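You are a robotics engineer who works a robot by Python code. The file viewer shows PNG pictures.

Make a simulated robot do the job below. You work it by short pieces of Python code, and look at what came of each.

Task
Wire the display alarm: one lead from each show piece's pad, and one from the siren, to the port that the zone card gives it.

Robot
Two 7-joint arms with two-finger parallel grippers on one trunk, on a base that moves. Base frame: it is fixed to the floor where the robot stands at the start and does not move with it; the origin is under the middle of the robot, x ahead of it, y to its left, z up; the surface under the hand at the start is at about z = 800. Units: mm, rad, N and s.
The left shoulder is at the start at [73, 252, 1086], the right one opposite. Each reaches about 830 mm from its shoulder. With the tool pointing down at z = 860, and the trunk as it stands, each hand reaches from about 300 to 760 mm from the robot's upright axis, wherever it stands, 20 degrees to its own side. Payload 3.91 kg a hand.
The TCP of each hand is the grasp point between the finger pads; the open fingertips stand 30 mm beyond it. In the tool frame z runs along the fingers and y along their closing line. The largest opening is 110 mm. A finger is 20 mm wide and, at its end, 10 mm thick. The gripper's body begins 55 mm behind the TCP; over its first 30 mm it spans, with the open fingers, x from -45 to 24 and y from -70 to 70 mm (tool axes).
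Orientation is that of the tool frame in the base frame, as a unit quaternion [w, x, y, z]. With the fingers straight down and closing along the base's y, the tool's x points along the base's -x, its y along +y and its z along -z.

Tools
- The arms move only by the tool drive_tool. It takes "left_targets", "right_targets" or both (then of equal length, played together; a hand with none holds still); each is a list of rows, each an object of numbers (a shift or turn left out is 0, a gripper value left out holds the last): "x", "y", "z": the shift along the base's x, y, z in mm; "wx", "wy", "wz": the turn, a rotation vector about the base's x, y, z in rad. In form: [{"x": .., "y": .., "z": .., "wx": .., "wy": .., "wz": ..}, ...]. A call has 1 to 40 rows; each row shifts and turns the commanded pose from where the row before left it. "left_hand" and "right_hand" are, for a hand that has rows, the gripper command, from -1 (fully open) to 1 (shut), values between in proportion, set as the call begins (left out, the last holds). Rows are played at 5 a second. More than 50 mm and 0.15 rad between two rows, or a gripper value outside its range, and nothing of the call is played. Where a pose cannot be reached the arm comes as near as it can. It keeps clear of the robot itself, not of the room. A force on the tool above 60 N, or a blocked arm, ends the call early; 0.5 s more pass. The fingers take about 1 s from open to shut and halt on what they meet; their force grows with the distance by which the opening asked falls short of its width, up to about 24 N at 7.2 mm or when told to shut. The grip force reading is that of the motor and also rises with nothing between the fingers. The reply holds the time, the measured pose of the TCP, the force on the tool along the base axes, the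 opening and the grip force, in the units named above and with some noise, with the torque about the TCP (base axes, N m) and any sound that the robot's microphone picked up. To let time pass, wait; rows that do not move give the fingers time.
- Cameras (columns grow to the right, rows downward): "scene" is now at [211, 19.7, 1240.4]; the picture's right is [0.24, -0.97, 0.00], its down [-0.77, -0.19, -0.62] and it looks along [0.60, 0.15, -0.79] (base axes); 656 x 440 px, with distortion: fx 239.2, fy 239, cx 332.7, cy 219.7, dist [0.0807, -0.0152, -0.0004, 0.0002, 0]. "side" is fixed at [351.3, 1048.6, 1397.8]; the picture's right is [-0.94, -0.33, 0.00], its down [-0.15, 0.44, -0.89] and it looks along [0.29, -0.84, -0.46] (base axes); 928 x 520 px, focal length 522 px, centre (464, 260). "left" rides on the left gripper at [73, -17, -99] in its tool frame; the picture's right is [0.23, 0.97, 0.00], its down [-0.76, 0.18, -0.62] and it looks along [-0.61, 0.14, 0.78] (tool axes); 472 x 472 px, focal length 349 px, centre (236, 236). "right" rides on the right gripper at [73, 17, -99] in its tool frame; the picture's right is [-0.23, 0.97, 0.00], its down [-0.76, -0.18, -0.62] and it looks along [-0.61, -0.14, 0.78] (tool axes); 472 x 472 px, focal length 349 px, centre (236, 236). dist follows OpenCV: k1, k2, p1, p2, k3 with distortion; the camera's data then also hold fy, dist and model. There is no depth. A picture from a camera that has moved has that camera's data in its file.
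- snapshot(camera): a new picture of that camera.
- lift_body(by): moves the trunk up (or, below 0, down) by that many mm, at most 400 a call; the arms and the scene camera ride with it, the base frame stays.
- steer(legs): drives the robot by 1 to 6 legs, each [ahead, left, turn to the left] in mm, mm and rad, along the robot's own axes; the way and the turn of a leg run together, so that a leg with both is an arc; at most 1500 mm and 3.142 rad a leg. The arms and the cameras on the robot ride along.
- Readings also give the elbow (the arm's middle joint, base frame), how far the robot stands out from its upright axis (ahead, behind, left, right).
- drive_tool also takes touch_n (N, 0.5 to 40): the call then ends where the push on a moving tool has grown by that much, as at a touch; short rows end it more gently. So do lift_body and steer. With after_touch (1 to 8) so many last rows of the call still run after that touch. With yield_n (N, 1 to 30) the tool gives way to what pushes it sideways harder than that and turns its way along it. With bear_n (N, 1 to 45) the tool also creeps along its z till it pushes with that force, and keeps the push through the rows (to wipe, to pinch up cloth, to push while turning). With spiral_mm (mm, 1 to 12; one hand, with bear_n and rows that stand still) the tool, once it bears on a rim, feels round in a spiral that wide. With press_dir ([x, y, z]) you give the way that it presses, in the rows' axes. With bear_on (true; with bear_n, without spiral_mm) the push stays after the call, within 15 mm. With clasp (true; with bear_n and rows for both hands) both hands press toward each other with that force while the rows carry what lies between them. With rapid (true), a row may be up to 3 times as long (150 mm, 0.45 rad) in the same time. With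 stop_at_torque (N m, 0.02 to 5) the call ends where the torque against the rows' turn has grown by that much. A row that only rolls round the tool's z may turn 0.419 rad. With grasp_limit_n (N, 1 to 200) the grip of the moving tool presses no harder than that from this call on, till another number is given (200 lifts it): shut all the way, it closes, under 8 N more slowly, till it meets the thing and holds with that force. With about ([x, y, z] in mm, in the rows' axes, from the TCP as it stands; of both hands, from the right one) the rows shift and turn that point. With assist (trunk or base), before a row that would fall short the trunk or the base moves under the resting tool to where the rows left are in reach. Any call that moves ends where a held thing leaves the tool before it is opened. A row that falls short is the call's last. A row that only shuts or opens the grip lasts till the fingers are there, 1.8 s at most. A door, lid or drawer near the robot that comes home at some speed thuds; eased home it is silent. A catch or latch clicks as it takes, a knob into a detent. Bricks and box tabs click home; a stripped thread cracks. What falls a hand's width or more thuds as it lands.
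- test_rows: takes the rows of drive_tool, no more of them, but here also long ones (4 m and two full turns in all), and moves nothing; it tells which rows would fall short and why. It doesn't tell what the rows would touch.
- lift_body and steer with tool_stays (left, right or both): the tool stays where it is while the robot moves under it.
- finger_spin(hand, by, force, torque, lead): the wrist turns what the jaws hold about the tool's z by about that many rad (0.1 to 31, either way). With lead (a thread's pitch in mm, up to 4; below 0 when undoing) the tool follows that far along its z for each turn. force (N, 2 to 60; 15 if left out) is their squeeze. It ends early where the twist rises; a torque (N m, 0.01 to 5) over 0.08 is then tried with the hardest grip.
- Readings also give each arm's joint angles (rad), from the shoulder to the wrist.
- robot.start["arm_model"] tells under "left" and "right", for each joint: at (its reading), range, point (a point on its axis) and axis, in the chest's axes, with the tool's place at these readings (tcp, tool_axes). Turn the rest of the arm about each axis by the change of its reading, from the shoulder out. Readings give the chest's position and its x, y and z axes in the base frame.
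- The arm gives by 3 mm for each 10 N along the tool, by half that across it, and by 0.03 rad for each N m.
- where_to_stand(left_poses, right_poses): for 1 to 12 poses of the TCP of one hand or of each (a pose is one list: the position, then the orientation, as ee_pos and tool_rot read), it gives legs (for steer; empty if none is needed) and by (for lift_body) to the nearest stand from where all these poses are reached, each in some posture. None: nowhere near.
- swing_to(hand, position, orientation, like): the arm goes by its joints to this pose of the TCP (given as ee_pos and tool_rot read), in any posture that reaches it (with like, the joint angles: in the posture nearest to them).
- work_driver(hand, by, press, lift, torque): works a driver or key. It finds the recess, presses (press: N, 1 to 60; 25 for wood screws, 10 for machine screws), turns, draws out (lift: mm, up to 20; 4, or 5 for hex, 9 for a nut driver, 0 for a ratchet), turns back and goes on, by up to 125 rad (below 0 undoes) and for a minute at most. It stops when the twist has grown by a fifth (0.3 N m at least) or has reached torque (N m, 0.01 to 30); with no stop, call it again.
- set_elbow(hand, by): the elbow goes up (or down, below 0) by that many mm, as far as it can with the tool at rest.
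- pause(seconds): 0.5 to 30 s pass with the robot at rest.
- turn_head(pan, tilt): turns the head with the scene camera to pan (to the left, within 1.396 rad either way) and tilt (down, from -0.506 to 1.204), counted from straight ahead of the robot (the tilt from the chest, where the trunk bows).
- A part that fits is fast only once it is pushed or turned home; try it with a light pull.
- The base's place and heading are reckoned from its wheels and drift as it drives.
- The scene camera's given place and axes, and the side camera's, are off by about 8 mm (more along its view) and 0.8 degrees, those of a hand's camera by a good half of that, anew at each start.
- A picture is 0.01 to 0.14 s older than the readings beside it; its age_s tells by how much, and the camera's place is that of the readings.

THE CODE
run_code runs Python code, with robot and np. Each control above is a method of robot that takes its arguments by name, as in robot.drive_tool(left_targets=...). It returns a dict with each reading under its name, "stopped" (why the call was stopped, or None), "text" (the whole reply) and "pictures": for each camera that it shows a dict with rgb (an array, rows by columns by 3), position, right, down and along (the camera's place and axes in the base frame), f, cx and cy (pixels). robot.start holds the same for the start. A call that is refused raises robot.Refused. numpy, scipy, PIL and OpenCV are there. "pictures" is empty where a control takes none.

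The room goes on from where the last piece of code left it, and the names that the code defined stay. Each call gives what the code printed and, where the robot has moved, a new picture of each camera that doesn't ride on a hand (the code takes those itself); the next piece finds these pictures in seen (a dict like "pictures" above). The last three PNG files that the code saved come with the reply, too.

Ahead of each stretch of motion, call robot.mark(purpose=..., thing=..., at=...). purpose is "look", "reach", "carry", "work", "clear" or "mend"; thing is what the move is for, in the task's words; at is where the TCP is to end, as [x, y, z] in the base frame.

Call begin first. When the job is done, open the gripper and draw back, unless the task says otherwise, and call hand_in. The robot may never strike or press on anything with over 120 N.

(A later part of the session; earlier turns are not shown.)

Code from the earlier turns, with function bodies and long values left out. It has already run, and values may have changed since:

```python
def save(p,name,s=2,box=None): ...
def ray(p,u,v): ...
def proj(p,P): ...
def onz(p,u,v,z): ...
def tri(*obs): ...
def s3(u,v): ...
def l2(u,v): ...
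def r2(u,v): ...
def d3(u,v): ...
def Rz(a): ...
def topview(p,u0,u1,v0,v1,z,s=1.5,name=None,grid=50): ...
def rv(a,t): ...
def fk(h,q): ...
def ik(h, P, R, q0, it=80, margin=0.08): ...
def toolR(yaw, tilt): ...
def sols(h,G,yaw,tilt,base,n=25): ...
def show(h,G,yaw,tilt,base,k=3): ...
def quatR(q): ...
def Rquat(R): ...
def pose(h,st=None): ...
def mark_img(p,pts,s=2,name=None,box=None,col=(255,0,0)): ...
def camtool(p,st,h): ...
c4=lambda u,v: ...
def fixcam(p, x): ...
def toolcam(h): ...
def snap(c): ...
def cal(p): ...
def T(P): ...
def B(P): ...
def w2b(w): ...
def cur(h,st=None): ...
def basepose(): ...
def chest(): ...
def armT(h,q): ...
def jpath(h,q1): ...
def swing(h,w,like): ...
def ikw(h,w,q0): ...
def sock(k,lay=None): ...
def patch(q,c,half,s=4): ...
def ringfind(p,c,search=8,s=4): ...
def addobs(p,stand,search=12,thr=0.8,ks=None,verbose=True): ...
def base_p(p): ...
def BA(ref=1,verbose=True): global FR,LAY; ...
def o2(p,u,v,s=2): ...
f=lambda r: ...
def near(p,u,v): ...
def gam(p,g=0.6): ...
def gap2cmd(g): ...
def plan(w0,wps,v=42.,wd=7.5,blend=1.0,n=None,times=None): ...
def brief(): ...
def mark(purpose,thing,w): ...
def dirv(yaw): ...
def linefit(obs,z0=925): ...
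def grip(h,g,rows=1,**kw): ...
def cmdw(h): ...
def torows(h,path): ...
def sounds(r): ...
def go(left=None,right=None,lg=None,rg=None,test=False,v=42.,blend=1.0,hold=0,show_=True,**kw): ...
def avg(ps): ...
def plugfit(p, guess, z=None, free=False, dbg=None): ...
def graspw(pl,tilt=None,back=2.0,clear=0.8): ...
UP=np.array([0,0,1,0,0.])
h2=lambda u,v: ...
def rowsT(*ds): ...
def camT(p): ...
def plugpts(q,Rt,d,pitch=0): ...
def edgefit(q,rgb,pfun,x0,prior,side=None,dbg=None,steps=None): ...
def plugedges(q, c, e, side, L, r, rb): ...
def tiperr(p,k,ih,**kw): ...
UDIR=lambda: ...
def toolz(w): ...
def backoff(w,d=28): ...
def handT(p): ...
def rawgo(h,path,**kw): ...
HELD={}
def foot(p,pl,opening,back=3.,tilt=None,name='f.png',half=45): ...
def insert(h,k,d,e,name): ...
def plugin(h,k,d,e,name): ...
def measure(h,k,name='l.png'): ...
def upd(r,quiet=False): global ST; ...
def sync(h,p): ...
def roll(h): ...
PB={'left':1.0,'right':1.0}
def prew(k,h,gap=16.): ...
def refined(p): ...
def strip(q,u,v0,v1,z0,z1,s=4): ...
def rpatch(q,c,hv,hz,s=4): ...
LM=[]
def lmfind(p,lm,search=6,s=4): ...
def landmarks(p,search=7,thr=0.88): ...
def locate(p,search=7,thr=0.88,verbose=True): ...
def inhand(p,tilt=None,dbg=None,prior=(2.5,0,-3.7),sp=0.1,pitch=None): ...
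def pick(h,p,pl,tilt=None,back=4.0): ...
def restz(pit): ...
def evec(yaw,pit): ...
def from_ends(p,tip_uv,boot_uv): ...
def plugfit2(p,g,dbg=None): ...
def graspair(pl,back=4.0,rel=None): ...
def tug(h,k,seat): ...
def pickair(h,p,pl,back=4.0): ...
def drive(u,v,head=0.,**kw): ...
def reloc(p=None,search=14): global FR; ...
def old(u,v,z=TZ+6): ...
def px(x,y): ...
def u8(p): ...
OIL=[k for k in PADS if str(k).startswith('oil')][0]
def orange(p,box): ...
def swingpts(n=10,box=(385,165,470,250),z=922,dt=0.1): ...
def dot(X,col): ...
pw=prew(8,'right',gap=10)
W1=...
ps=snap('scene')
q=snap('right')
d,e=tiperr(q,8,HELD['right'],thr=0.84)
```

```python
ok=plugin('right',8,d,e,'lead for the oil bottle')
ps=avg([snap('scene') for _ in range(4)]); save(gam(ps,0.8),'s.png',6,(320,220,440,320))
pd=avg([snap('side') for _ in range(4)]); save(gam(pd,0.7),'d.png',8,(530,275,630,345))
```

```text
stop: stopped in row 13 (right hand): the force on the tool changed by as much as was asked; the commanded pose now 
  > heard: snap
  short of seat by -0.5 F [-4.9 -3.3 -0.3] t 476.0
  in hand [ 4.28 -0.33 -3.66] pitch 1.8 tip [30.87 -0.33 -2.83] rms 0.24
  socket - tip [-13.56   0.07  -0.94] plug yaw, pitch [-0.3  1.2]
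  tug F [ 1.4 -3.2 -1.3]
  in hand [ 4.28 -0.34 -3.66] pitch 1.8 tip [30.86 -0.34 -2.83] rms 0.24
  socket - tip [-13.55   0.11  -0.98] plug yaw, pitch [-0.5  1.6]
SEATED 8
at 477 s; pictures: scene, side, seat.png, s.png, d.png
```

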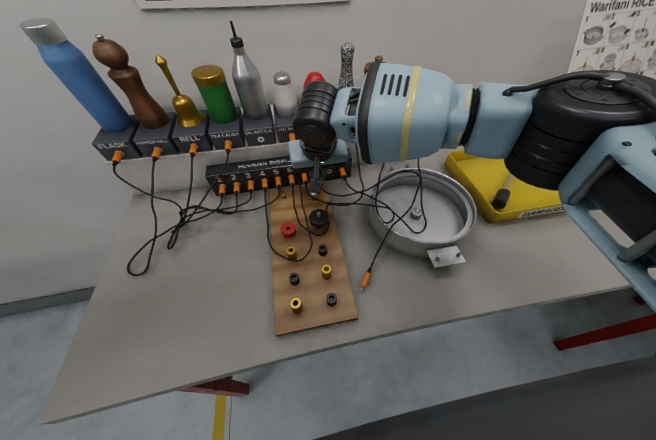

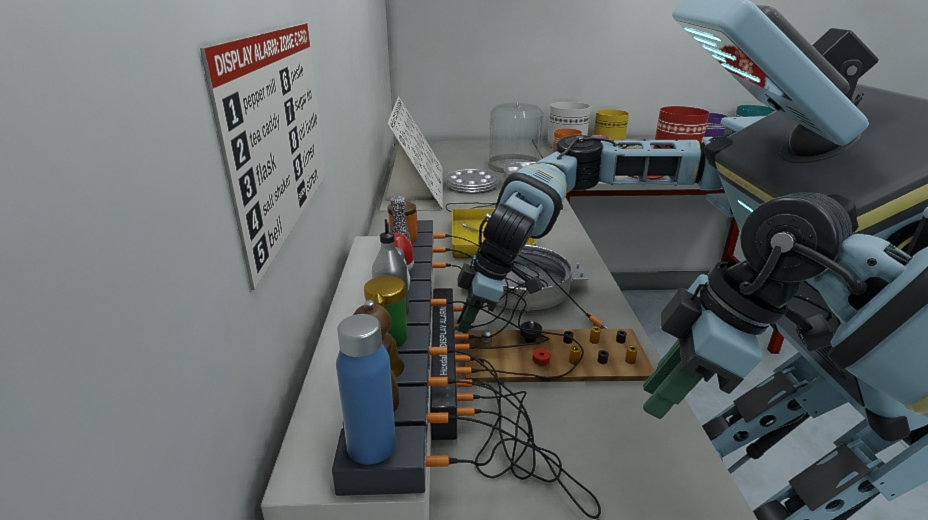

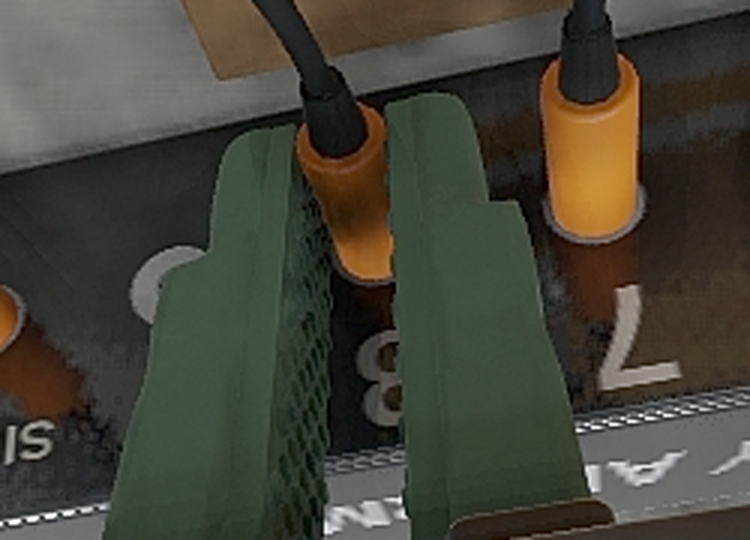

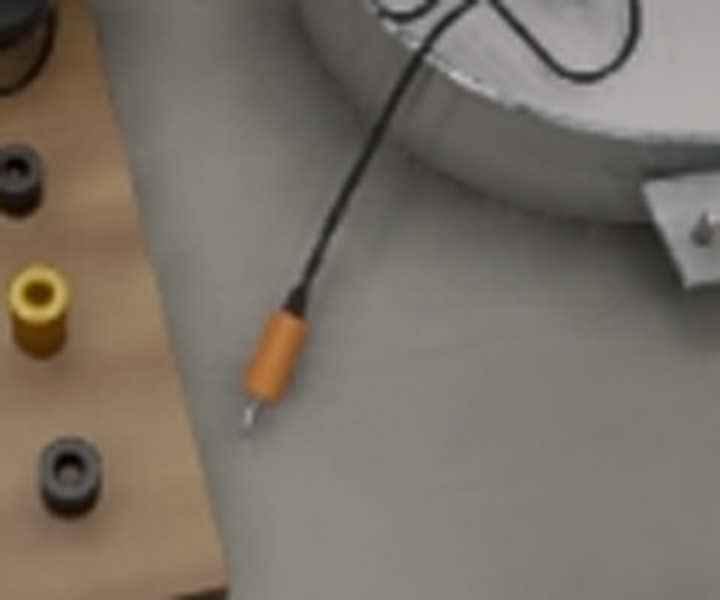

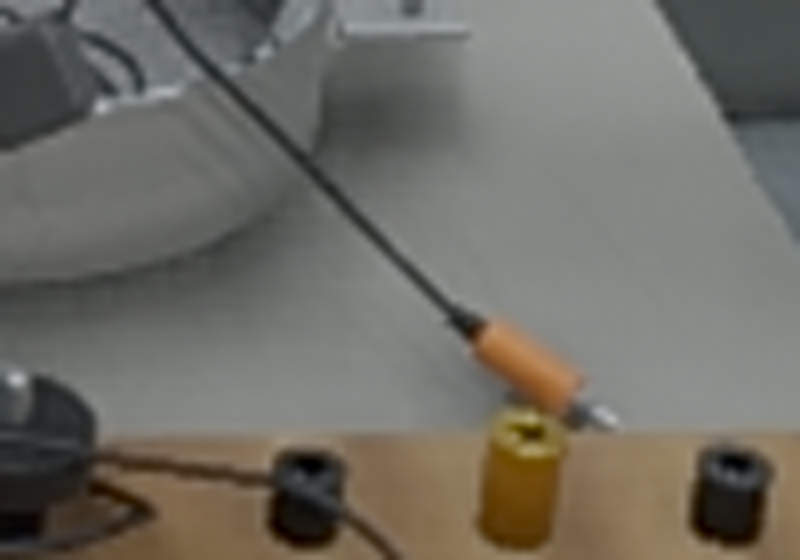

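```python
g0=from_ends(ps,(320+245/6-0.5,220+433/6-0.5),(320+300/6-0.5,220+290/6-0.5)); print(g0)
g=np.array([g0[0],g0[1],g0[2]%360]); G=graspw(g,tilt=6,clear=4,back=4); print(G)
w=cmdw('right')
W=[backoff(w,55),[600,20,975,20,22],[510,0,975,80,17],G+[22,0,90,-14,2],G+36*UP]
r=go(right=W,test=True)
if 'every row' in r['text']:
    mark('clear','lead for the oil bottle',W[0]); grip('right',19)
    mark('reach','free plug of the oil bottle lead',G)
    go(right=W,rg=20,blend=1.0)
    q=snap('right'); save(gam(q,0.7),'r.png',2)
    pl=plugfit2(q,np.r_[g,-20],'p.png'); print(pl); foot(q,pl,20,4)
```

```text
[398.3 -10.1 141.1 -41.7]
[401.4 -12.6 811.2 141.1   6. ]
23 rows: every row is in reach
  right open 18.9 grip 0.0 F [-0.1  0.1  0.1] t 477.2
  left [ 483.1  439.6 1018.4  -19.4   22. ] open 22.5 F [ 0.3  0.2 -0.7] q [ 2.14  1.29 -1.16  2.13  1.63 -1.61  0.51] elb [ 207.  668. 1097.]
  right [400.8 -11.4 847.2 141.1   6. ] open 19.8 F [-0.5 -0.5 -0.5] q [ 2.04  0.67 -1.58  2.17  1.58 -1.5  -0.96] elb [ 370. -330. 1063.]
  edge fit [398.19 -12.63 141.7  -18.66] 0.17
[398.2 -12.6 141.7 -18.7]
at 482 s; pictures: scene, side, r.png, p.png, f.png
```

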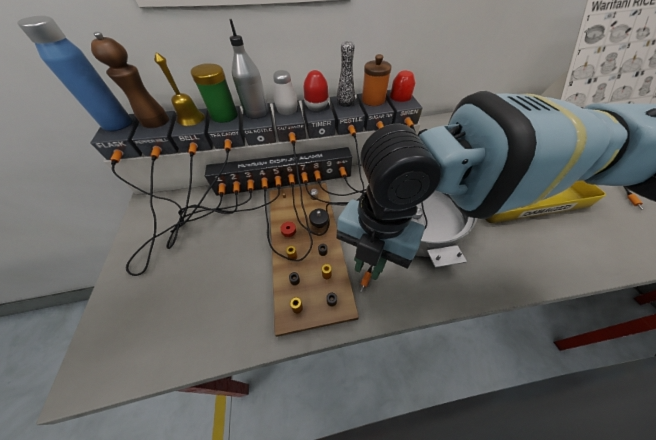

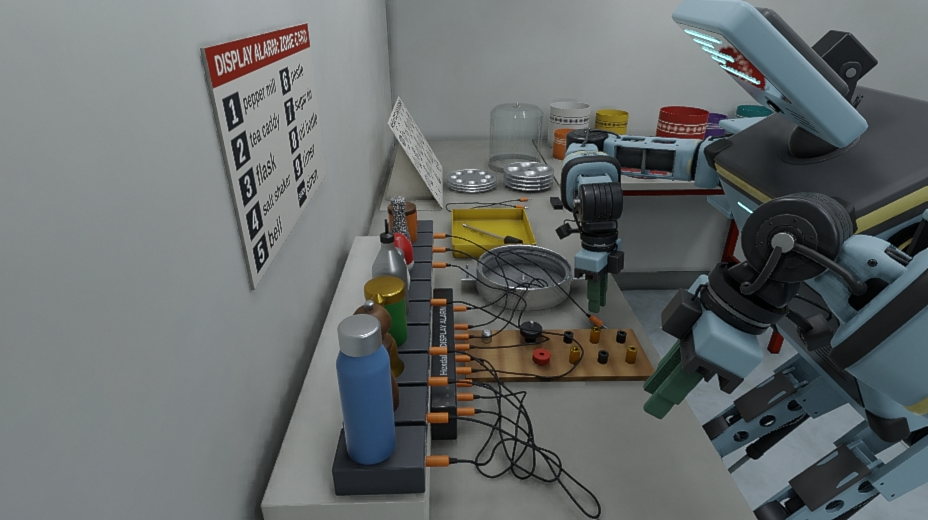

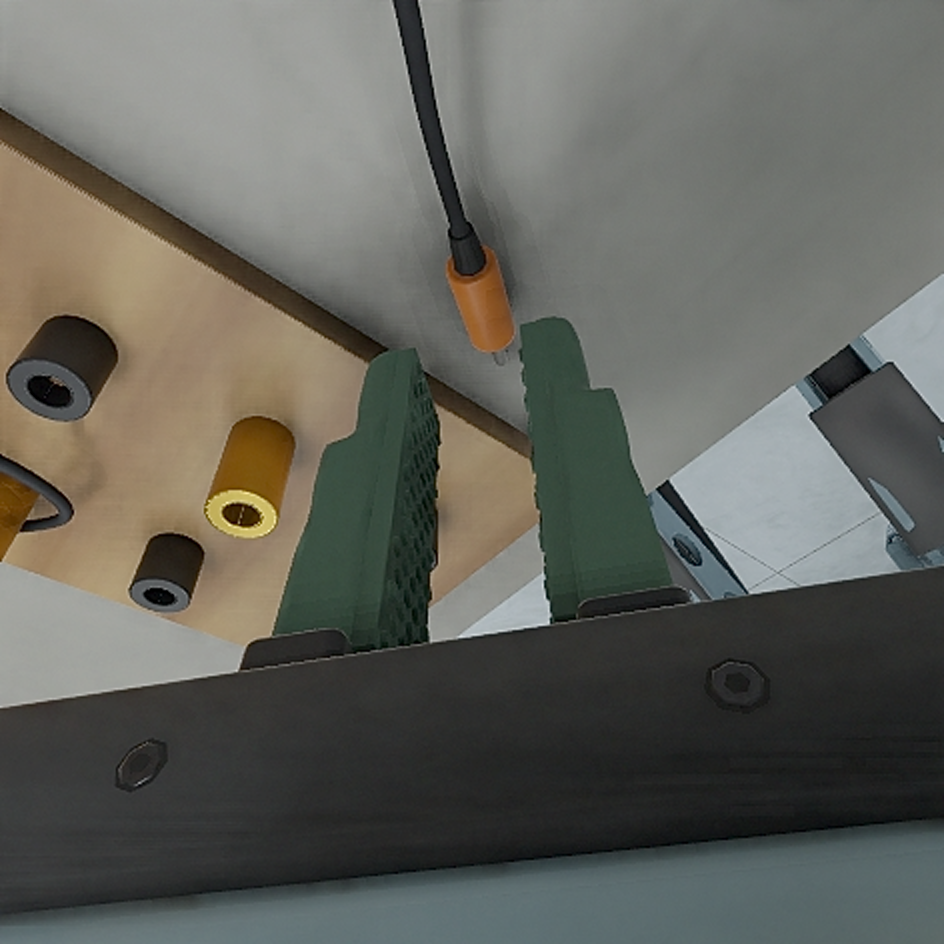

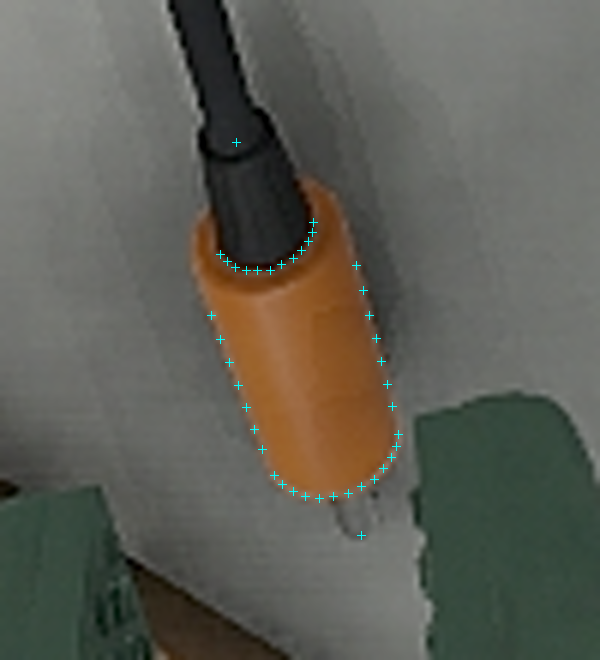

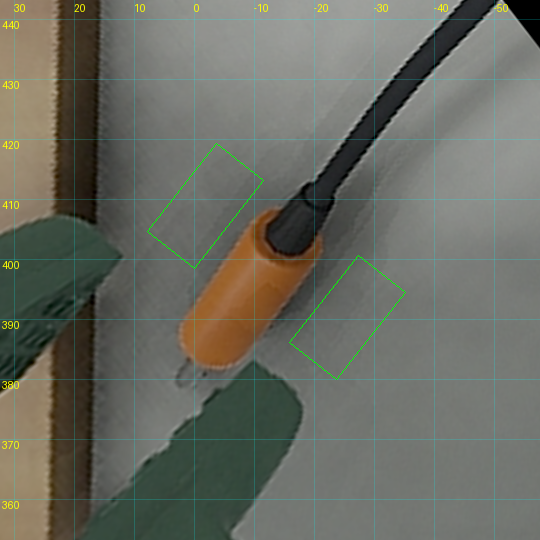

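```python
q2=pickair('right',q,pl)
def fixz(h,q,y0=-0.25,lo=-4.8,hi=-2.6):
    ih=HELD[h]; z=float(np.clip(ih['mid'][2]-(ih['mid'][1]-y0)/0.235,lo,hi))
    HELD[h]=inhand(q,ih['tilt'],prior=(ih['mid'][0]+1.4*(ih['mid'][2]-z),y0,z),pitch=PB[h])
if q2 is not None:
    fixz('right',q2)
    pw=prew(OIL,'right'); w=cmdw('right'); print(w,pw)
    W=[w+[-4,0,70,-6,6],[375,50,965,112,24],[385,170,975,85,36],[440,255,975,60,36],[560,205,965,22,26],pw+[-28,6,22,2,0],pw]
    r=go(right=W+[pw+[37,0,0,0,0]],v=40,blend=1.2,test=True)
```

```text
at [399.9 -15.9 814.8 141.9   2.8] planned [400.3 -14.3 815.2 141.7   2.5] F [-0.3 -0.2 -0.4]
  right open 10.7 grip 23.8 F [ 0.3  0.2 -0.6] t 483.8
  in hand [ 5.48 -0.12 -2.99] pitch 1.3 tip [32.07 -0.12 -2.38] rms 0.25
  in hand [ 6.27 -0.24 -3.53] pitch 1.6 tip [32.86 -0.24 -2.78] rms 0.24
[401.8 -15.4 815.2 141.7   2.5] [677.5 144.7 919.7   0.   22. ]
26 rows: every row is in reach
at 484 s; pictures: scene, side, ih.png
```

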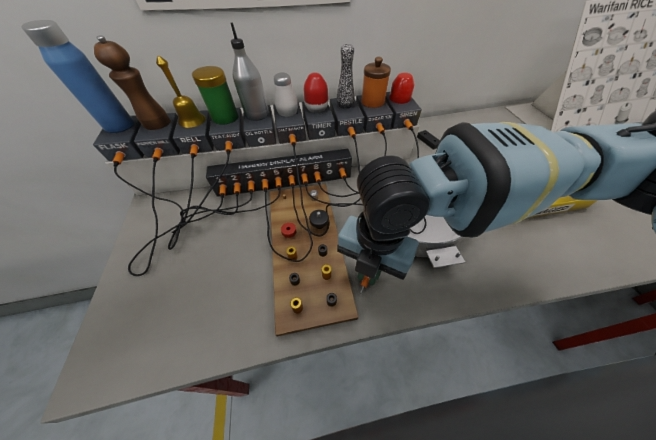

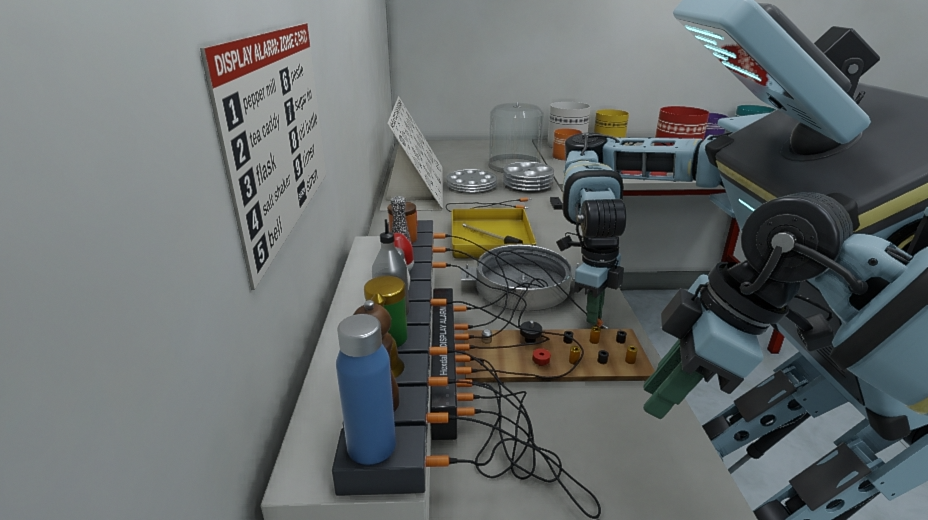

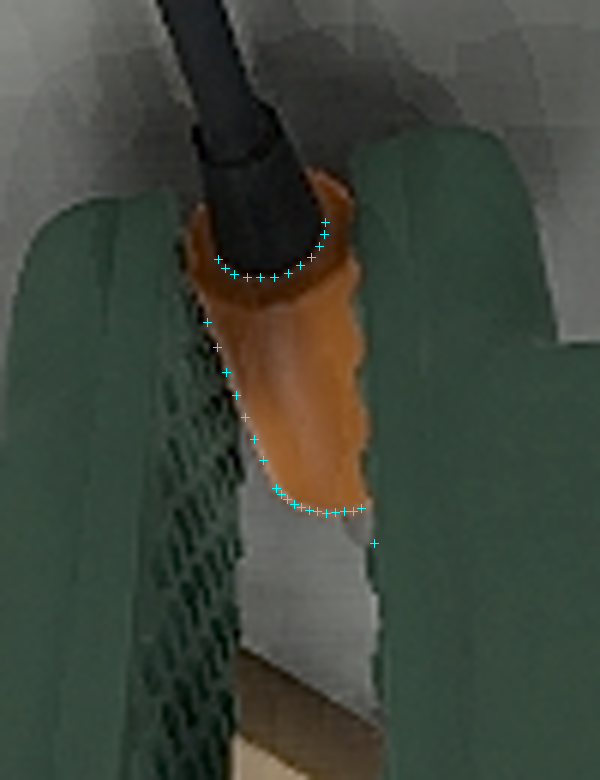

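```python
mark('carry','lead for the oil bottle',pw)
go(right=W,v=34,blend=1.2,hold=1)
d,e=measure('right',OIL)
ps=snap('scene'); save(gam(ps,0.8),'s.png',4,(170,130,420,330))
```

```text
left [ 483.   439.4 1018.5  -19.4   22. ] open 22.5 F [-0.1 -0.3 -0.4] q [ 2.15  1.29 -1.19  2.13  1.62 -1.59  0.51] elb [ 204.  667. 1107.]
  right [676.8 146.1 919.9   0.3  21.9] open 10.9 F [-0.8  0.5  0.3] q [ 2.18 -0.04 -1.6   1.01  1.31 -1.4   1.07] elb [ 419. -106. 1113.]
  in hand [ 6.06 -0.17 -3.51] pitch 1.4 tip [32.65 -0.17 -2.88] rms 0.2
  locate: ['timer', ('d', 2), ('d', 3), ('d', 4), ('d', 6), ('d', 7), ('tea ', 15), ('tea ', -15), ('salt', -15), ('time', 15)] shift [-1.4  1.  -0.9] turn [0.1 0.1 0. ] rms 0.31
  socket - tip [16.87 -0.19 -2.7 ] plug yaw, pitch [0.2 1.3]
at 489 s; pictures: scene, side, l.png, s.png
```

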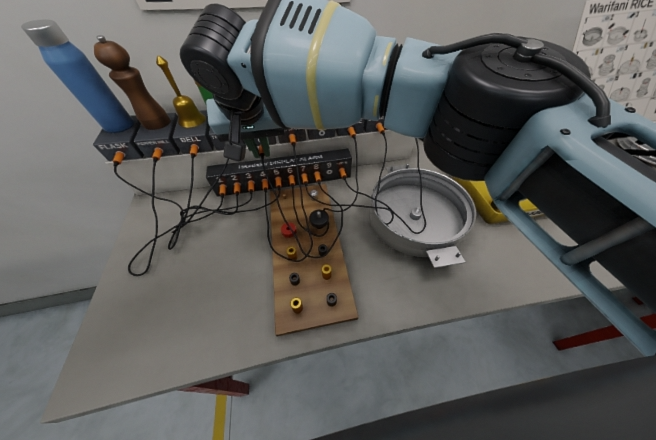

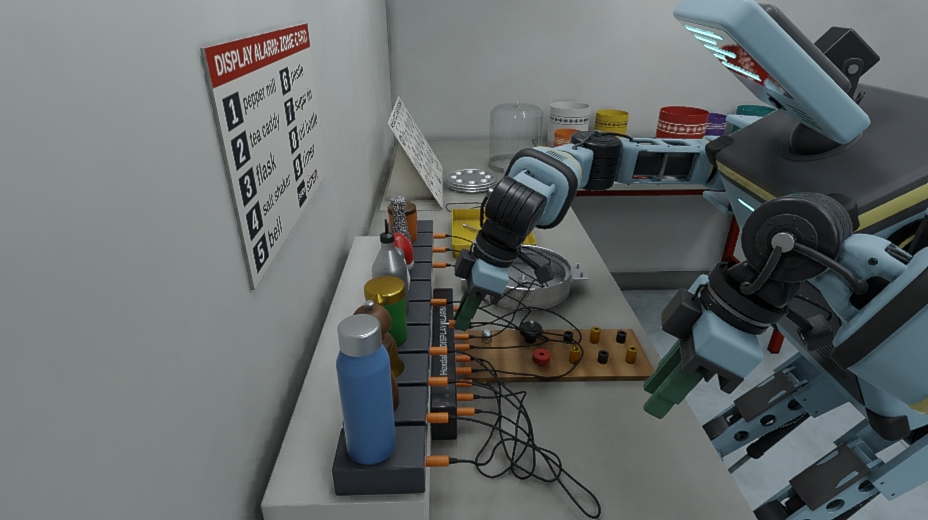

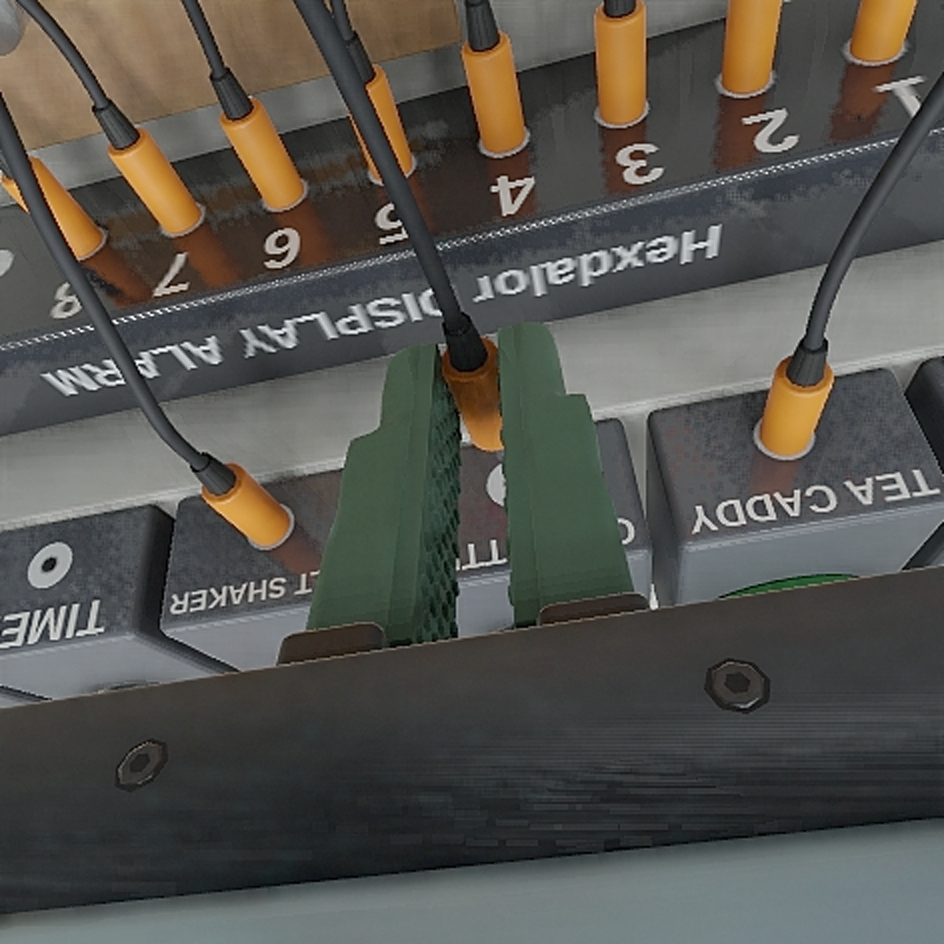

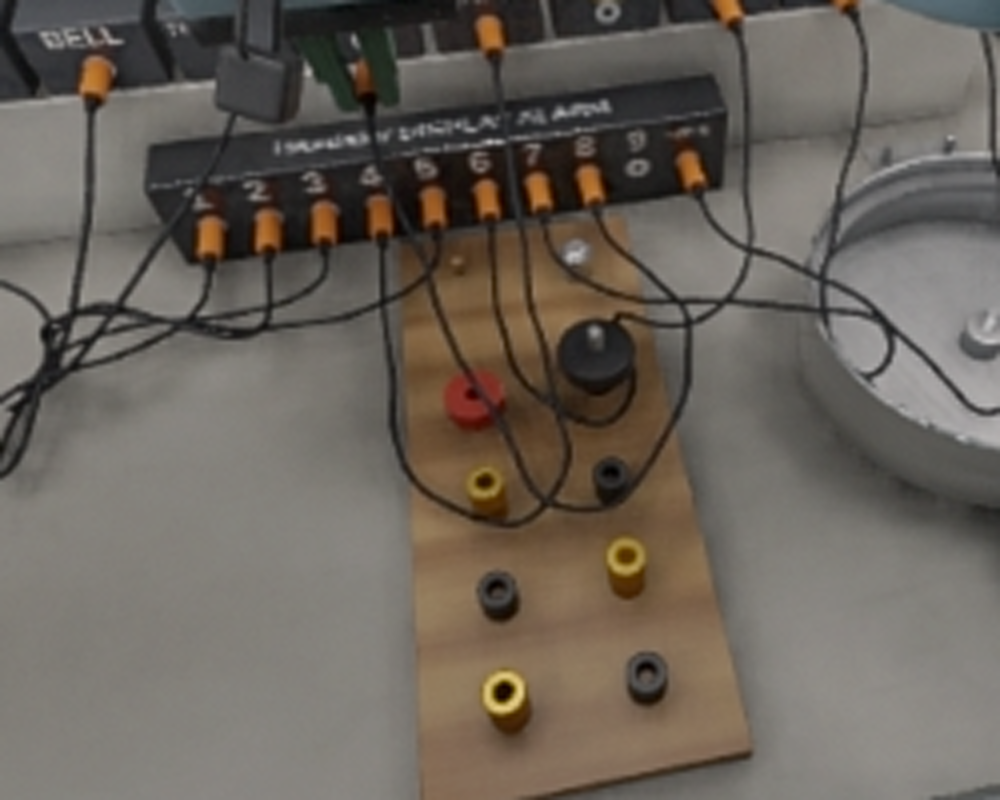

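```python
ps=avg([snap('scene') for _ in range(8)]); save(gam(ps,0.75),'s.png',9,(255,170,365,275))
pd=avg([snap('side') for _ in range(8)]); save(gam(pd,0.7),'d.png',7,(450,290,610,395))
```

```text
at 489 s; pictures: s.png, d.png
```

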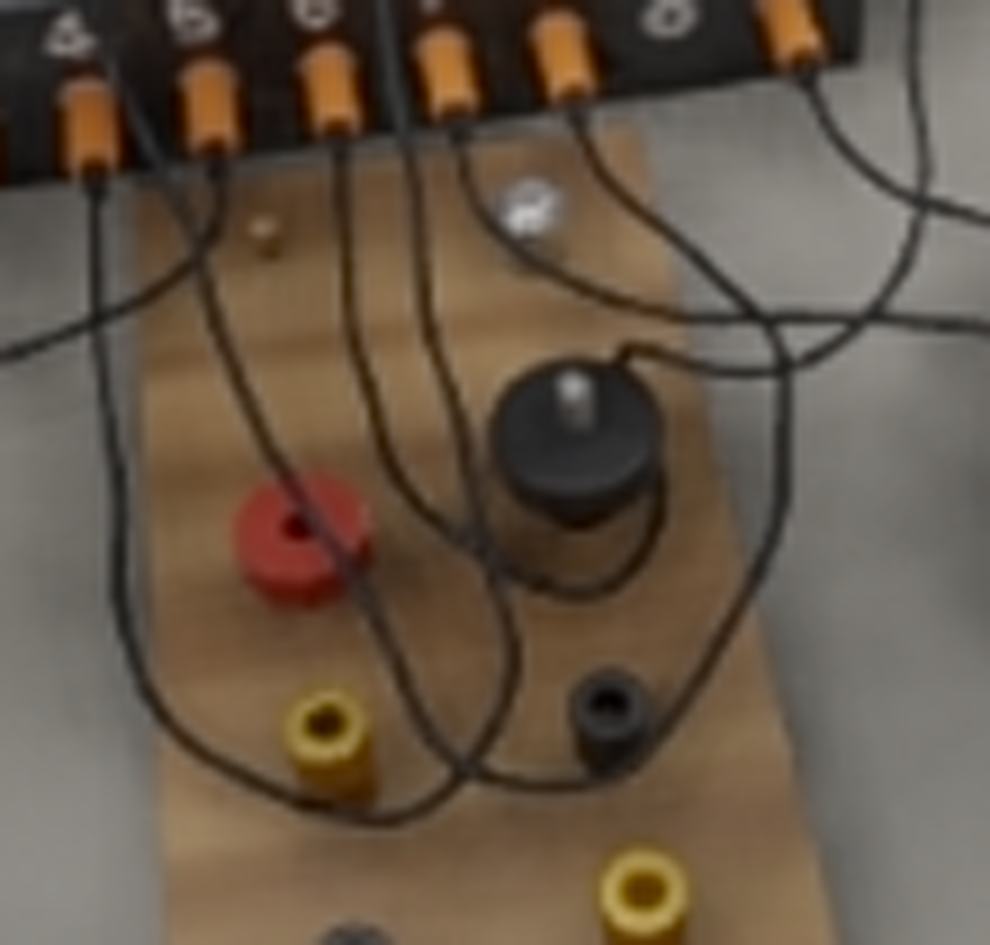

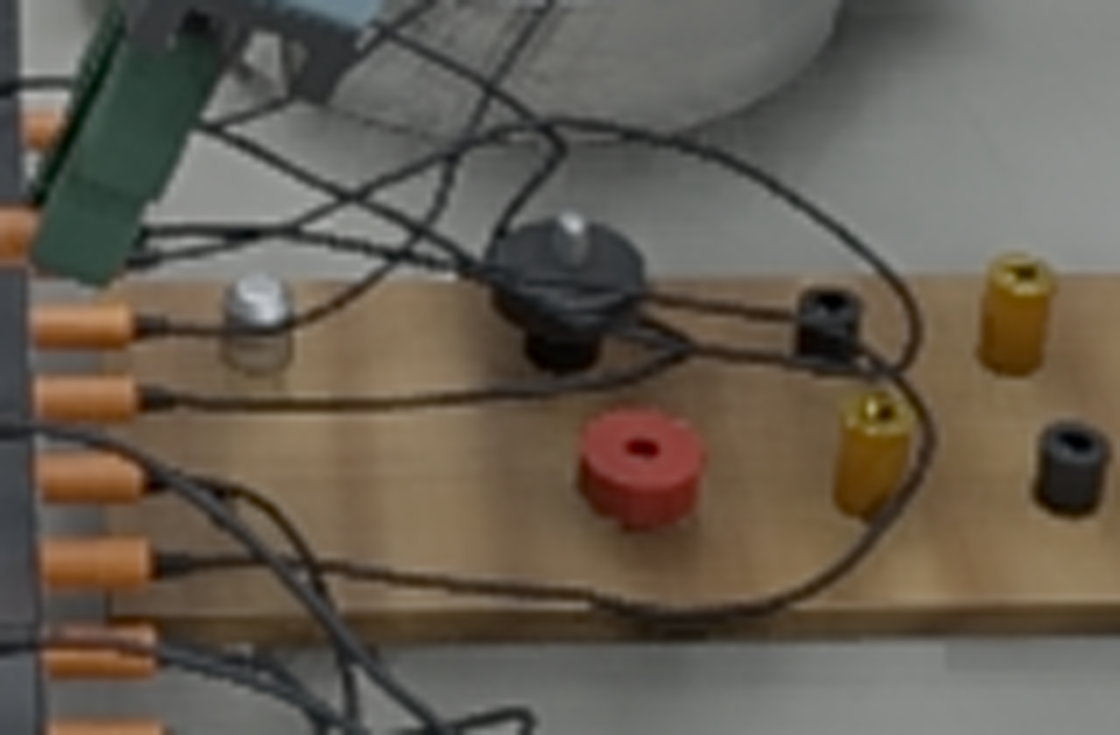

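```python
ok=plugin('right',OIL,d,e,'lead for the oil bottle')
```

```text
stop: stopped in row 14 (right hand): the force on the tool changed by as much as was asked; the commanded pose now 
  > heard: snap
  short of seat by 0.5 F [-6.5 -0.8  3.1] t 492.7
  in hand [ 6.08 -0.23 -3.49] pitch 1.7 tip [32.66 -0.23 -2.71] rms 0.22
  socket - tip [-12.85  -0.09  -1.12] plug yaw, pitch [0.1 1.1]
  tug F [5.  2.  1.1]
  in hand [ 6.09 -0.21 -3.49] pitch 1.7 tip [32.68 -0.21 -2.7 ] rms 0.24
  socket - tip [-12.69  -0.05  -1.2 ] plug yaw, pitch [0.2 2.1]
SEATED oil bottle
at 493 s; pictures: scene, side, seat.png
```

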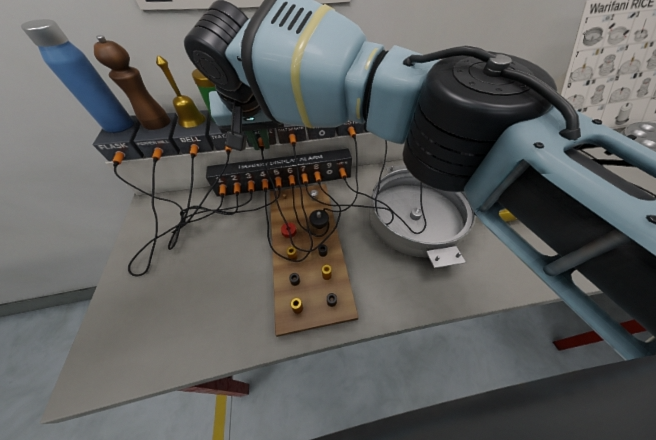

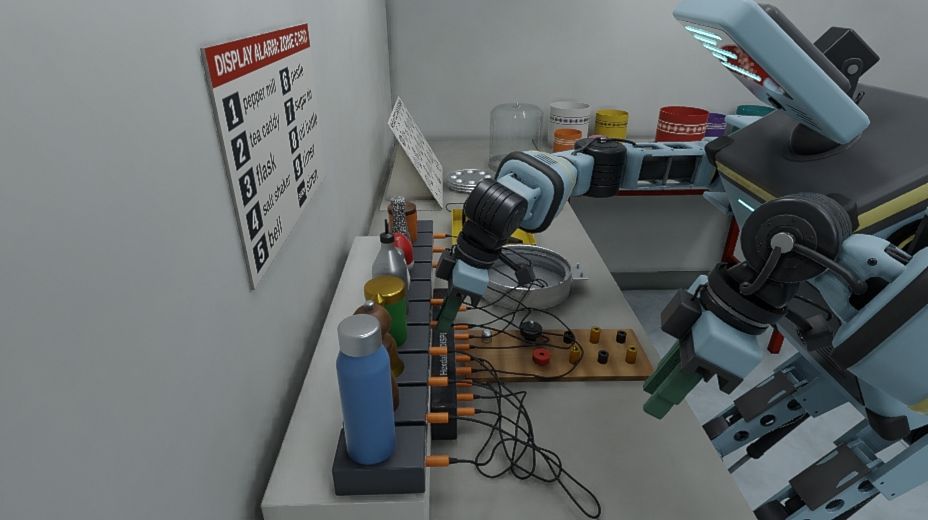

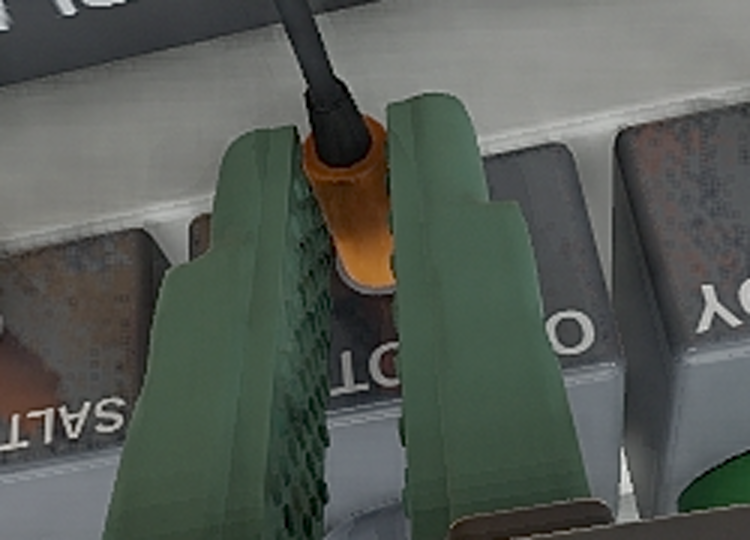

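```python
def std(G,yaw,tilt,base):
    s=[x for x in sols('right',G,yaw,tilt,base) if x[0][0]>1 and x[0][2]<0 and x[0][4]>0 and x[0][5]<0]
    if not s: return 'none'
    x=max(s,key=lambda x:x[2]); return np.array2string(x[0],precision=2)+' m %.2f'%x[2]
for base in ((30,0,0),(50,-20,0),(60,-40,0)):
    print(base)
    for nm,G,yaw,tilt in (('a1',[471,-646,810],158,22),('lift',[440,-500,1350],45,58),('patch',[395,-375,810],-108,22),('patch',[395,-375,810],-116,22),('patch',[395,-375,810],-123,22),('p9',[677,-2,836],0,22),('pad',[713,7,920],0,22),('rod',[584,-434,814],-48,-21.5),('place',[618,112,925],25,70),('place',[618,112,925],40,70)):
        print('  ',nm,yaw,std(G,yaw,tilt,base))
```

```text
(30, 0, 0)
   a1 158 none
   lift 45 [ 2.89  1.24 -1.14  1.13  2.07 -1.91 -0.4 ] m 0.08
   patch -108 [ 1.63  1.19 -1.3   2.26  1.24 -1.92  2.92] m 0.08
   patch -116 none
   patch -123 none
   p9 0 [ 2.03  0.13 -1.61  1.24  1.16 -1.34  1.17] m 0.53
   pad 0 [ 2.17  0.03 -1.58  1.    1.31 -1.39  1.  ] m 0.43
   rod -48 [ 1.72  0.86 -1.07  1.01  1.56 -1.83  0.96] m 0.17
   place 25 [ 2.21  0.11 -1.94  1.81  0.25 -1.15  1.83] m 0.51
   place 40 [ 2.03  0.29 -1.75  1.83  0.19 -0.84  1.5 ] m 0.69
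(50, -20, 0)
   a1 158 none
   lift 45 [ 2.88  1.28 -1.12  1.26  2.11 -1.89 -0.31] m 0.08
   patch -108 none
   patch -116 none
   patch -123 none
   p9 0 [ 1.98  0.1  -1.54  1.29  1.08 -1.42  1.22] m 0.50
   pad 0 [ 2.06  0.   -1.37  1.07  1.1  -1.53  1.03] m 0.40
   rod -48 [ 2.36  0.89 -2.27  1.2   2.25 -1.39  0.92] m 0.30
   place 25 [ 2.19  0.06 -1.92  1.82  0.26 -1.22  1.83] m 0.46
   place 40 [ 1.47  0.17 -1.16  1.85  0.17 -1.03  0.81] m 0.57
(60, -40, 0)
   a1 158 [ 1.54  1.27 -1.02  1.16  1.51 -1.88 -2.89] m 0.11
   lift 45 [ 2.68  1.26 -0.81  1.35  2.06 -1.93 -0.19] m 0.08
   patch -108 none
   patch -116 none
   patch -123 [ 2.15  1.11 -1.91  2.31  1.47 -1.72 -2.92] m 0.08
   p9 0 [ 2.03  0.06 -1.62  1.28  1.15 -1.38  1.28] m 0.46
   pad 0 [ 2.58 -0.19 -2.33  1.06  2.1  -0.96  1.05] m 0.21
   rod -48 [ 1.74  0.97 -1.21  1.3   1.7  -1.73  1.15] m 0.28
   place 25 [ 1.9   0.06 -1.64  1.79  0.13 -1.31  1.51] m 0.46
   place 40 [ 1.98  0.18 -1.71  1.83  0.18 -0.96  1.48] m 0.58
at 493 s; pictures: none, as the robot has not moved
```

```python
for base in ((30,5,0),(35,-10,0)):
    print(std([455,-706,810],-165,22,base), std([455,-706,810],-172,22,base))
b=basepose(); fb=np.array([32,0]); sh=np.r_[b[:2]-fb,0,0,0]; print(b)
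w=cmdw('right'); G=graspw(np.array([450,-707,-165.]),clear=0,back=4)
W=[backoff(w,45),[645,110,1005,-10,24],[560,-140,1010,-65,22],[490,-430,960,-125,22],G+sh+75*UP]
r=go(right=W+[G+sh],test=True)
```

```text
[ 2.28  1.08 -2.34  0.74  1.85 -1.53  2.47] m 0.23 [ 2.1   1.09 -1.98  0.64  1.68 -1.64  2.53] m 0.37
none [ 1.57  1.12 -0.85  0.81  1.05 -1.9   2.57] m 0.10
[ 14.5 102.3   0. ]
28 rows: every row is in reach
at 493 s; pictures: scene, side
```

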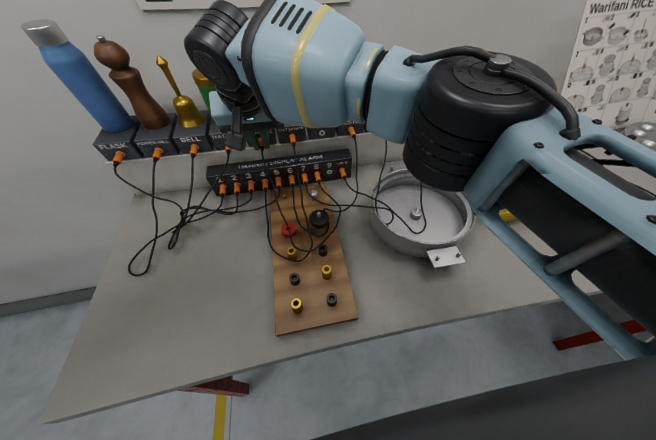

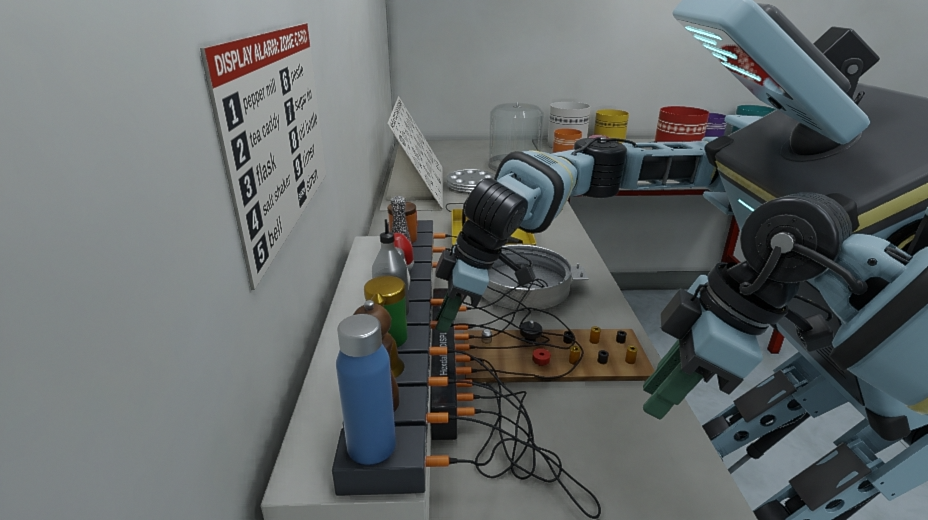

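```python
mark('clear','lead for the oil bottle',W[0]); grip('right',20)
mark('reach','lead for the timer',G)
go(right=W,rg=21,blend=1.0)
drive(32,-4); reloc(); brief()
q=snap('right'); save(gam(q,0.7),'r.png',2)
g=np.array([450,-707,-165.]); pl=plugfit2(q,np.r_[g,0],'p.png'); print(pl); foot(q,pl,21,4)
```

```text
right open 19.6 grip 0.1 F [ 0.6 -0.1 -0.6] t 494.4
  left [ 483.6  439.9 1019.2  -19.4   22. ] open 22.5 F [0.4 0.7 0.5] q [ 2.15  1.29 -1.19  2.13  1.62 -1.59  0.51] elb [ 203.  668. 1107.]
  right [ 437.2 -603.9  883.7 -165.1   21.8] open 20.6 F [ 0.5 -0.2  1. ] q [ 2.29  1.18 -1.94  0.84  1.53 -1.78  2.5 ] elb [ 239. -446. 1107.]
base [30.4  2.2  0.3] t 501.9
reloc 9 [-1.5  1.7 -2.5 -0.4] rms 0.1 base [31.2  0.1  0.4]
  left [ 499.8  332.9 1019.7  -19.3   22. ] open 22.5 F [-0.2 -0.7  0.6] q [ 2.15  1.29 -1.19  2.13  1.62 -1.59  0.51] elb [ 217.  562. 1105.]
  right [ 458.2 -711.1  884.4 -164.9   21.8] open 20.6 F [-0.3 -0.3  0.3] q [ 2.29  1.18 -1.94  0.84  1.53 -1.78  2.5 ] elb [ 256. -552. 1109.]
  plug [ 446.36 -707.78 -167.33    5.79   24.59] rms 0.38
  edge fit [ 447.18 -707.63 -167.07    0.93] 0.11
[ 447.2 -707.6 -167.1    0.9]
at 502 s; pictures: scene, side, r.png, p.png, f.png
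```

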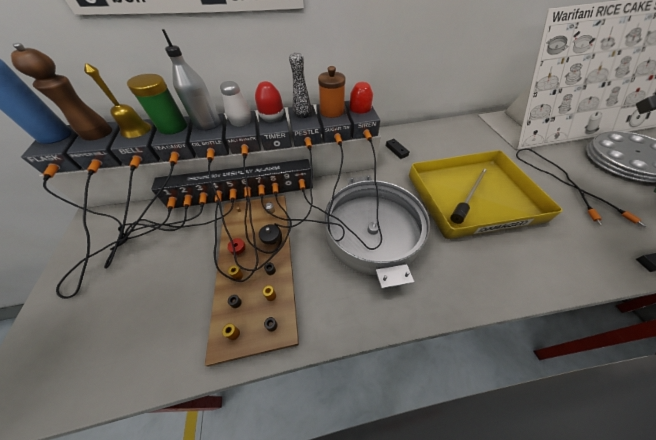

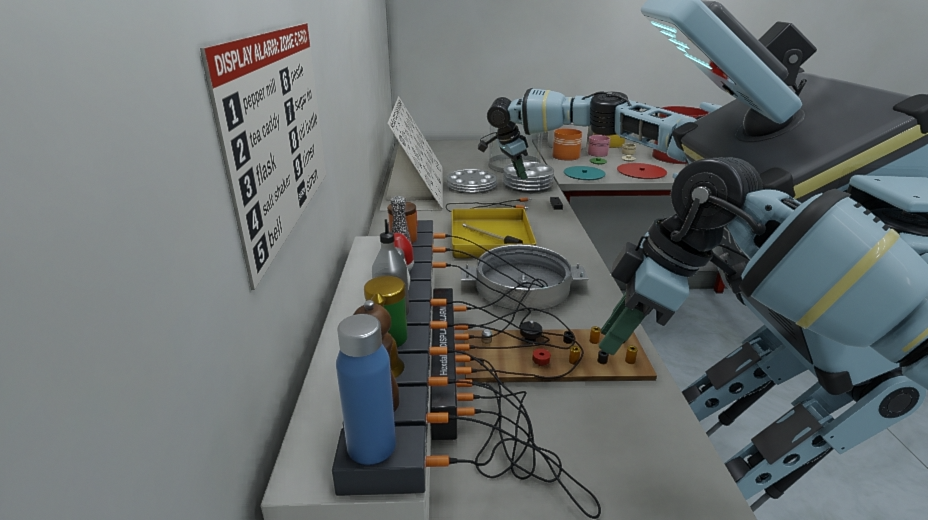

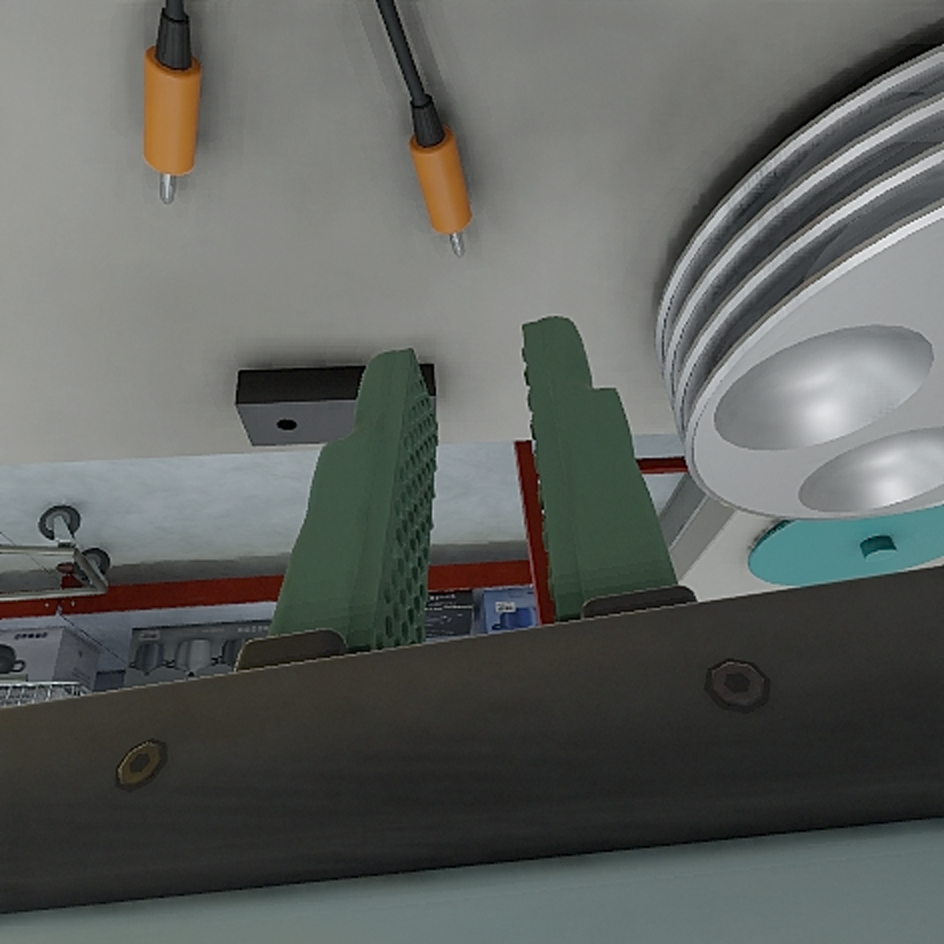

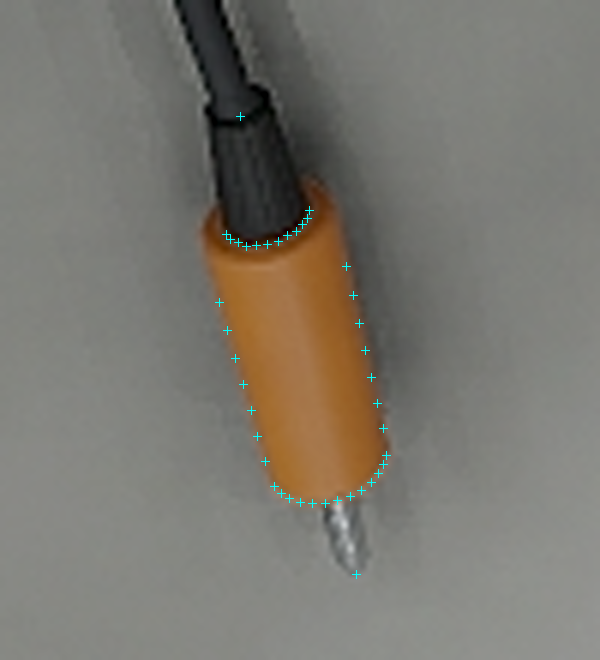

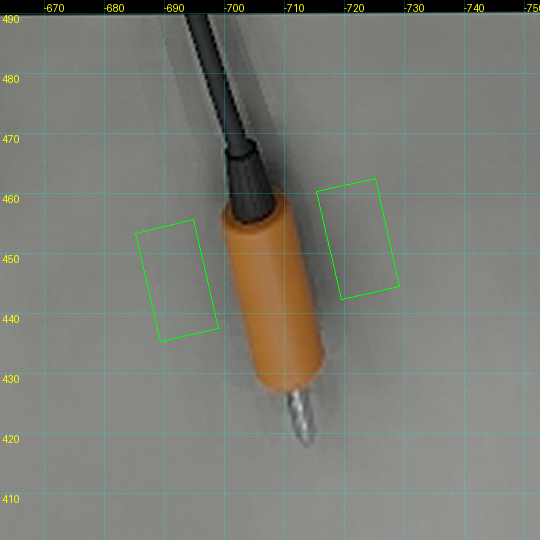

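```python
q2=pick('right',q,pl)
if q2 is not None:
    w=cmdw('right')
    W=[w+[4,4,55,4,0],[475,-670,960,-130,26],[490,-620,1090,-70,40],[478,-570,1230,-5,52],[435,-500,1365,35,60]]
    r=go(right=W,v=36,blend=1.3,test=True)
```

```text
stop: stopped in row 6 (right hand): the force on the tool changed by as much as was asked; the commanded pose now l
  touch at [ 452.8 -706.6  809.4 -166.9   21.8] planned [ 452.6 -707.8  809.5 -167.1   22. ]
  right open 10.8 grip 23.8 F [-0.1  0.1  0.6] t 505.5
  in hand [ 4.12 -0.25 -3.69] pitch 1.1 tip [30.72 -0.25 -3.19] rms 0.22
32 rows: every row is in reach
at 506 s; pictures: scene, side, ih.png
```

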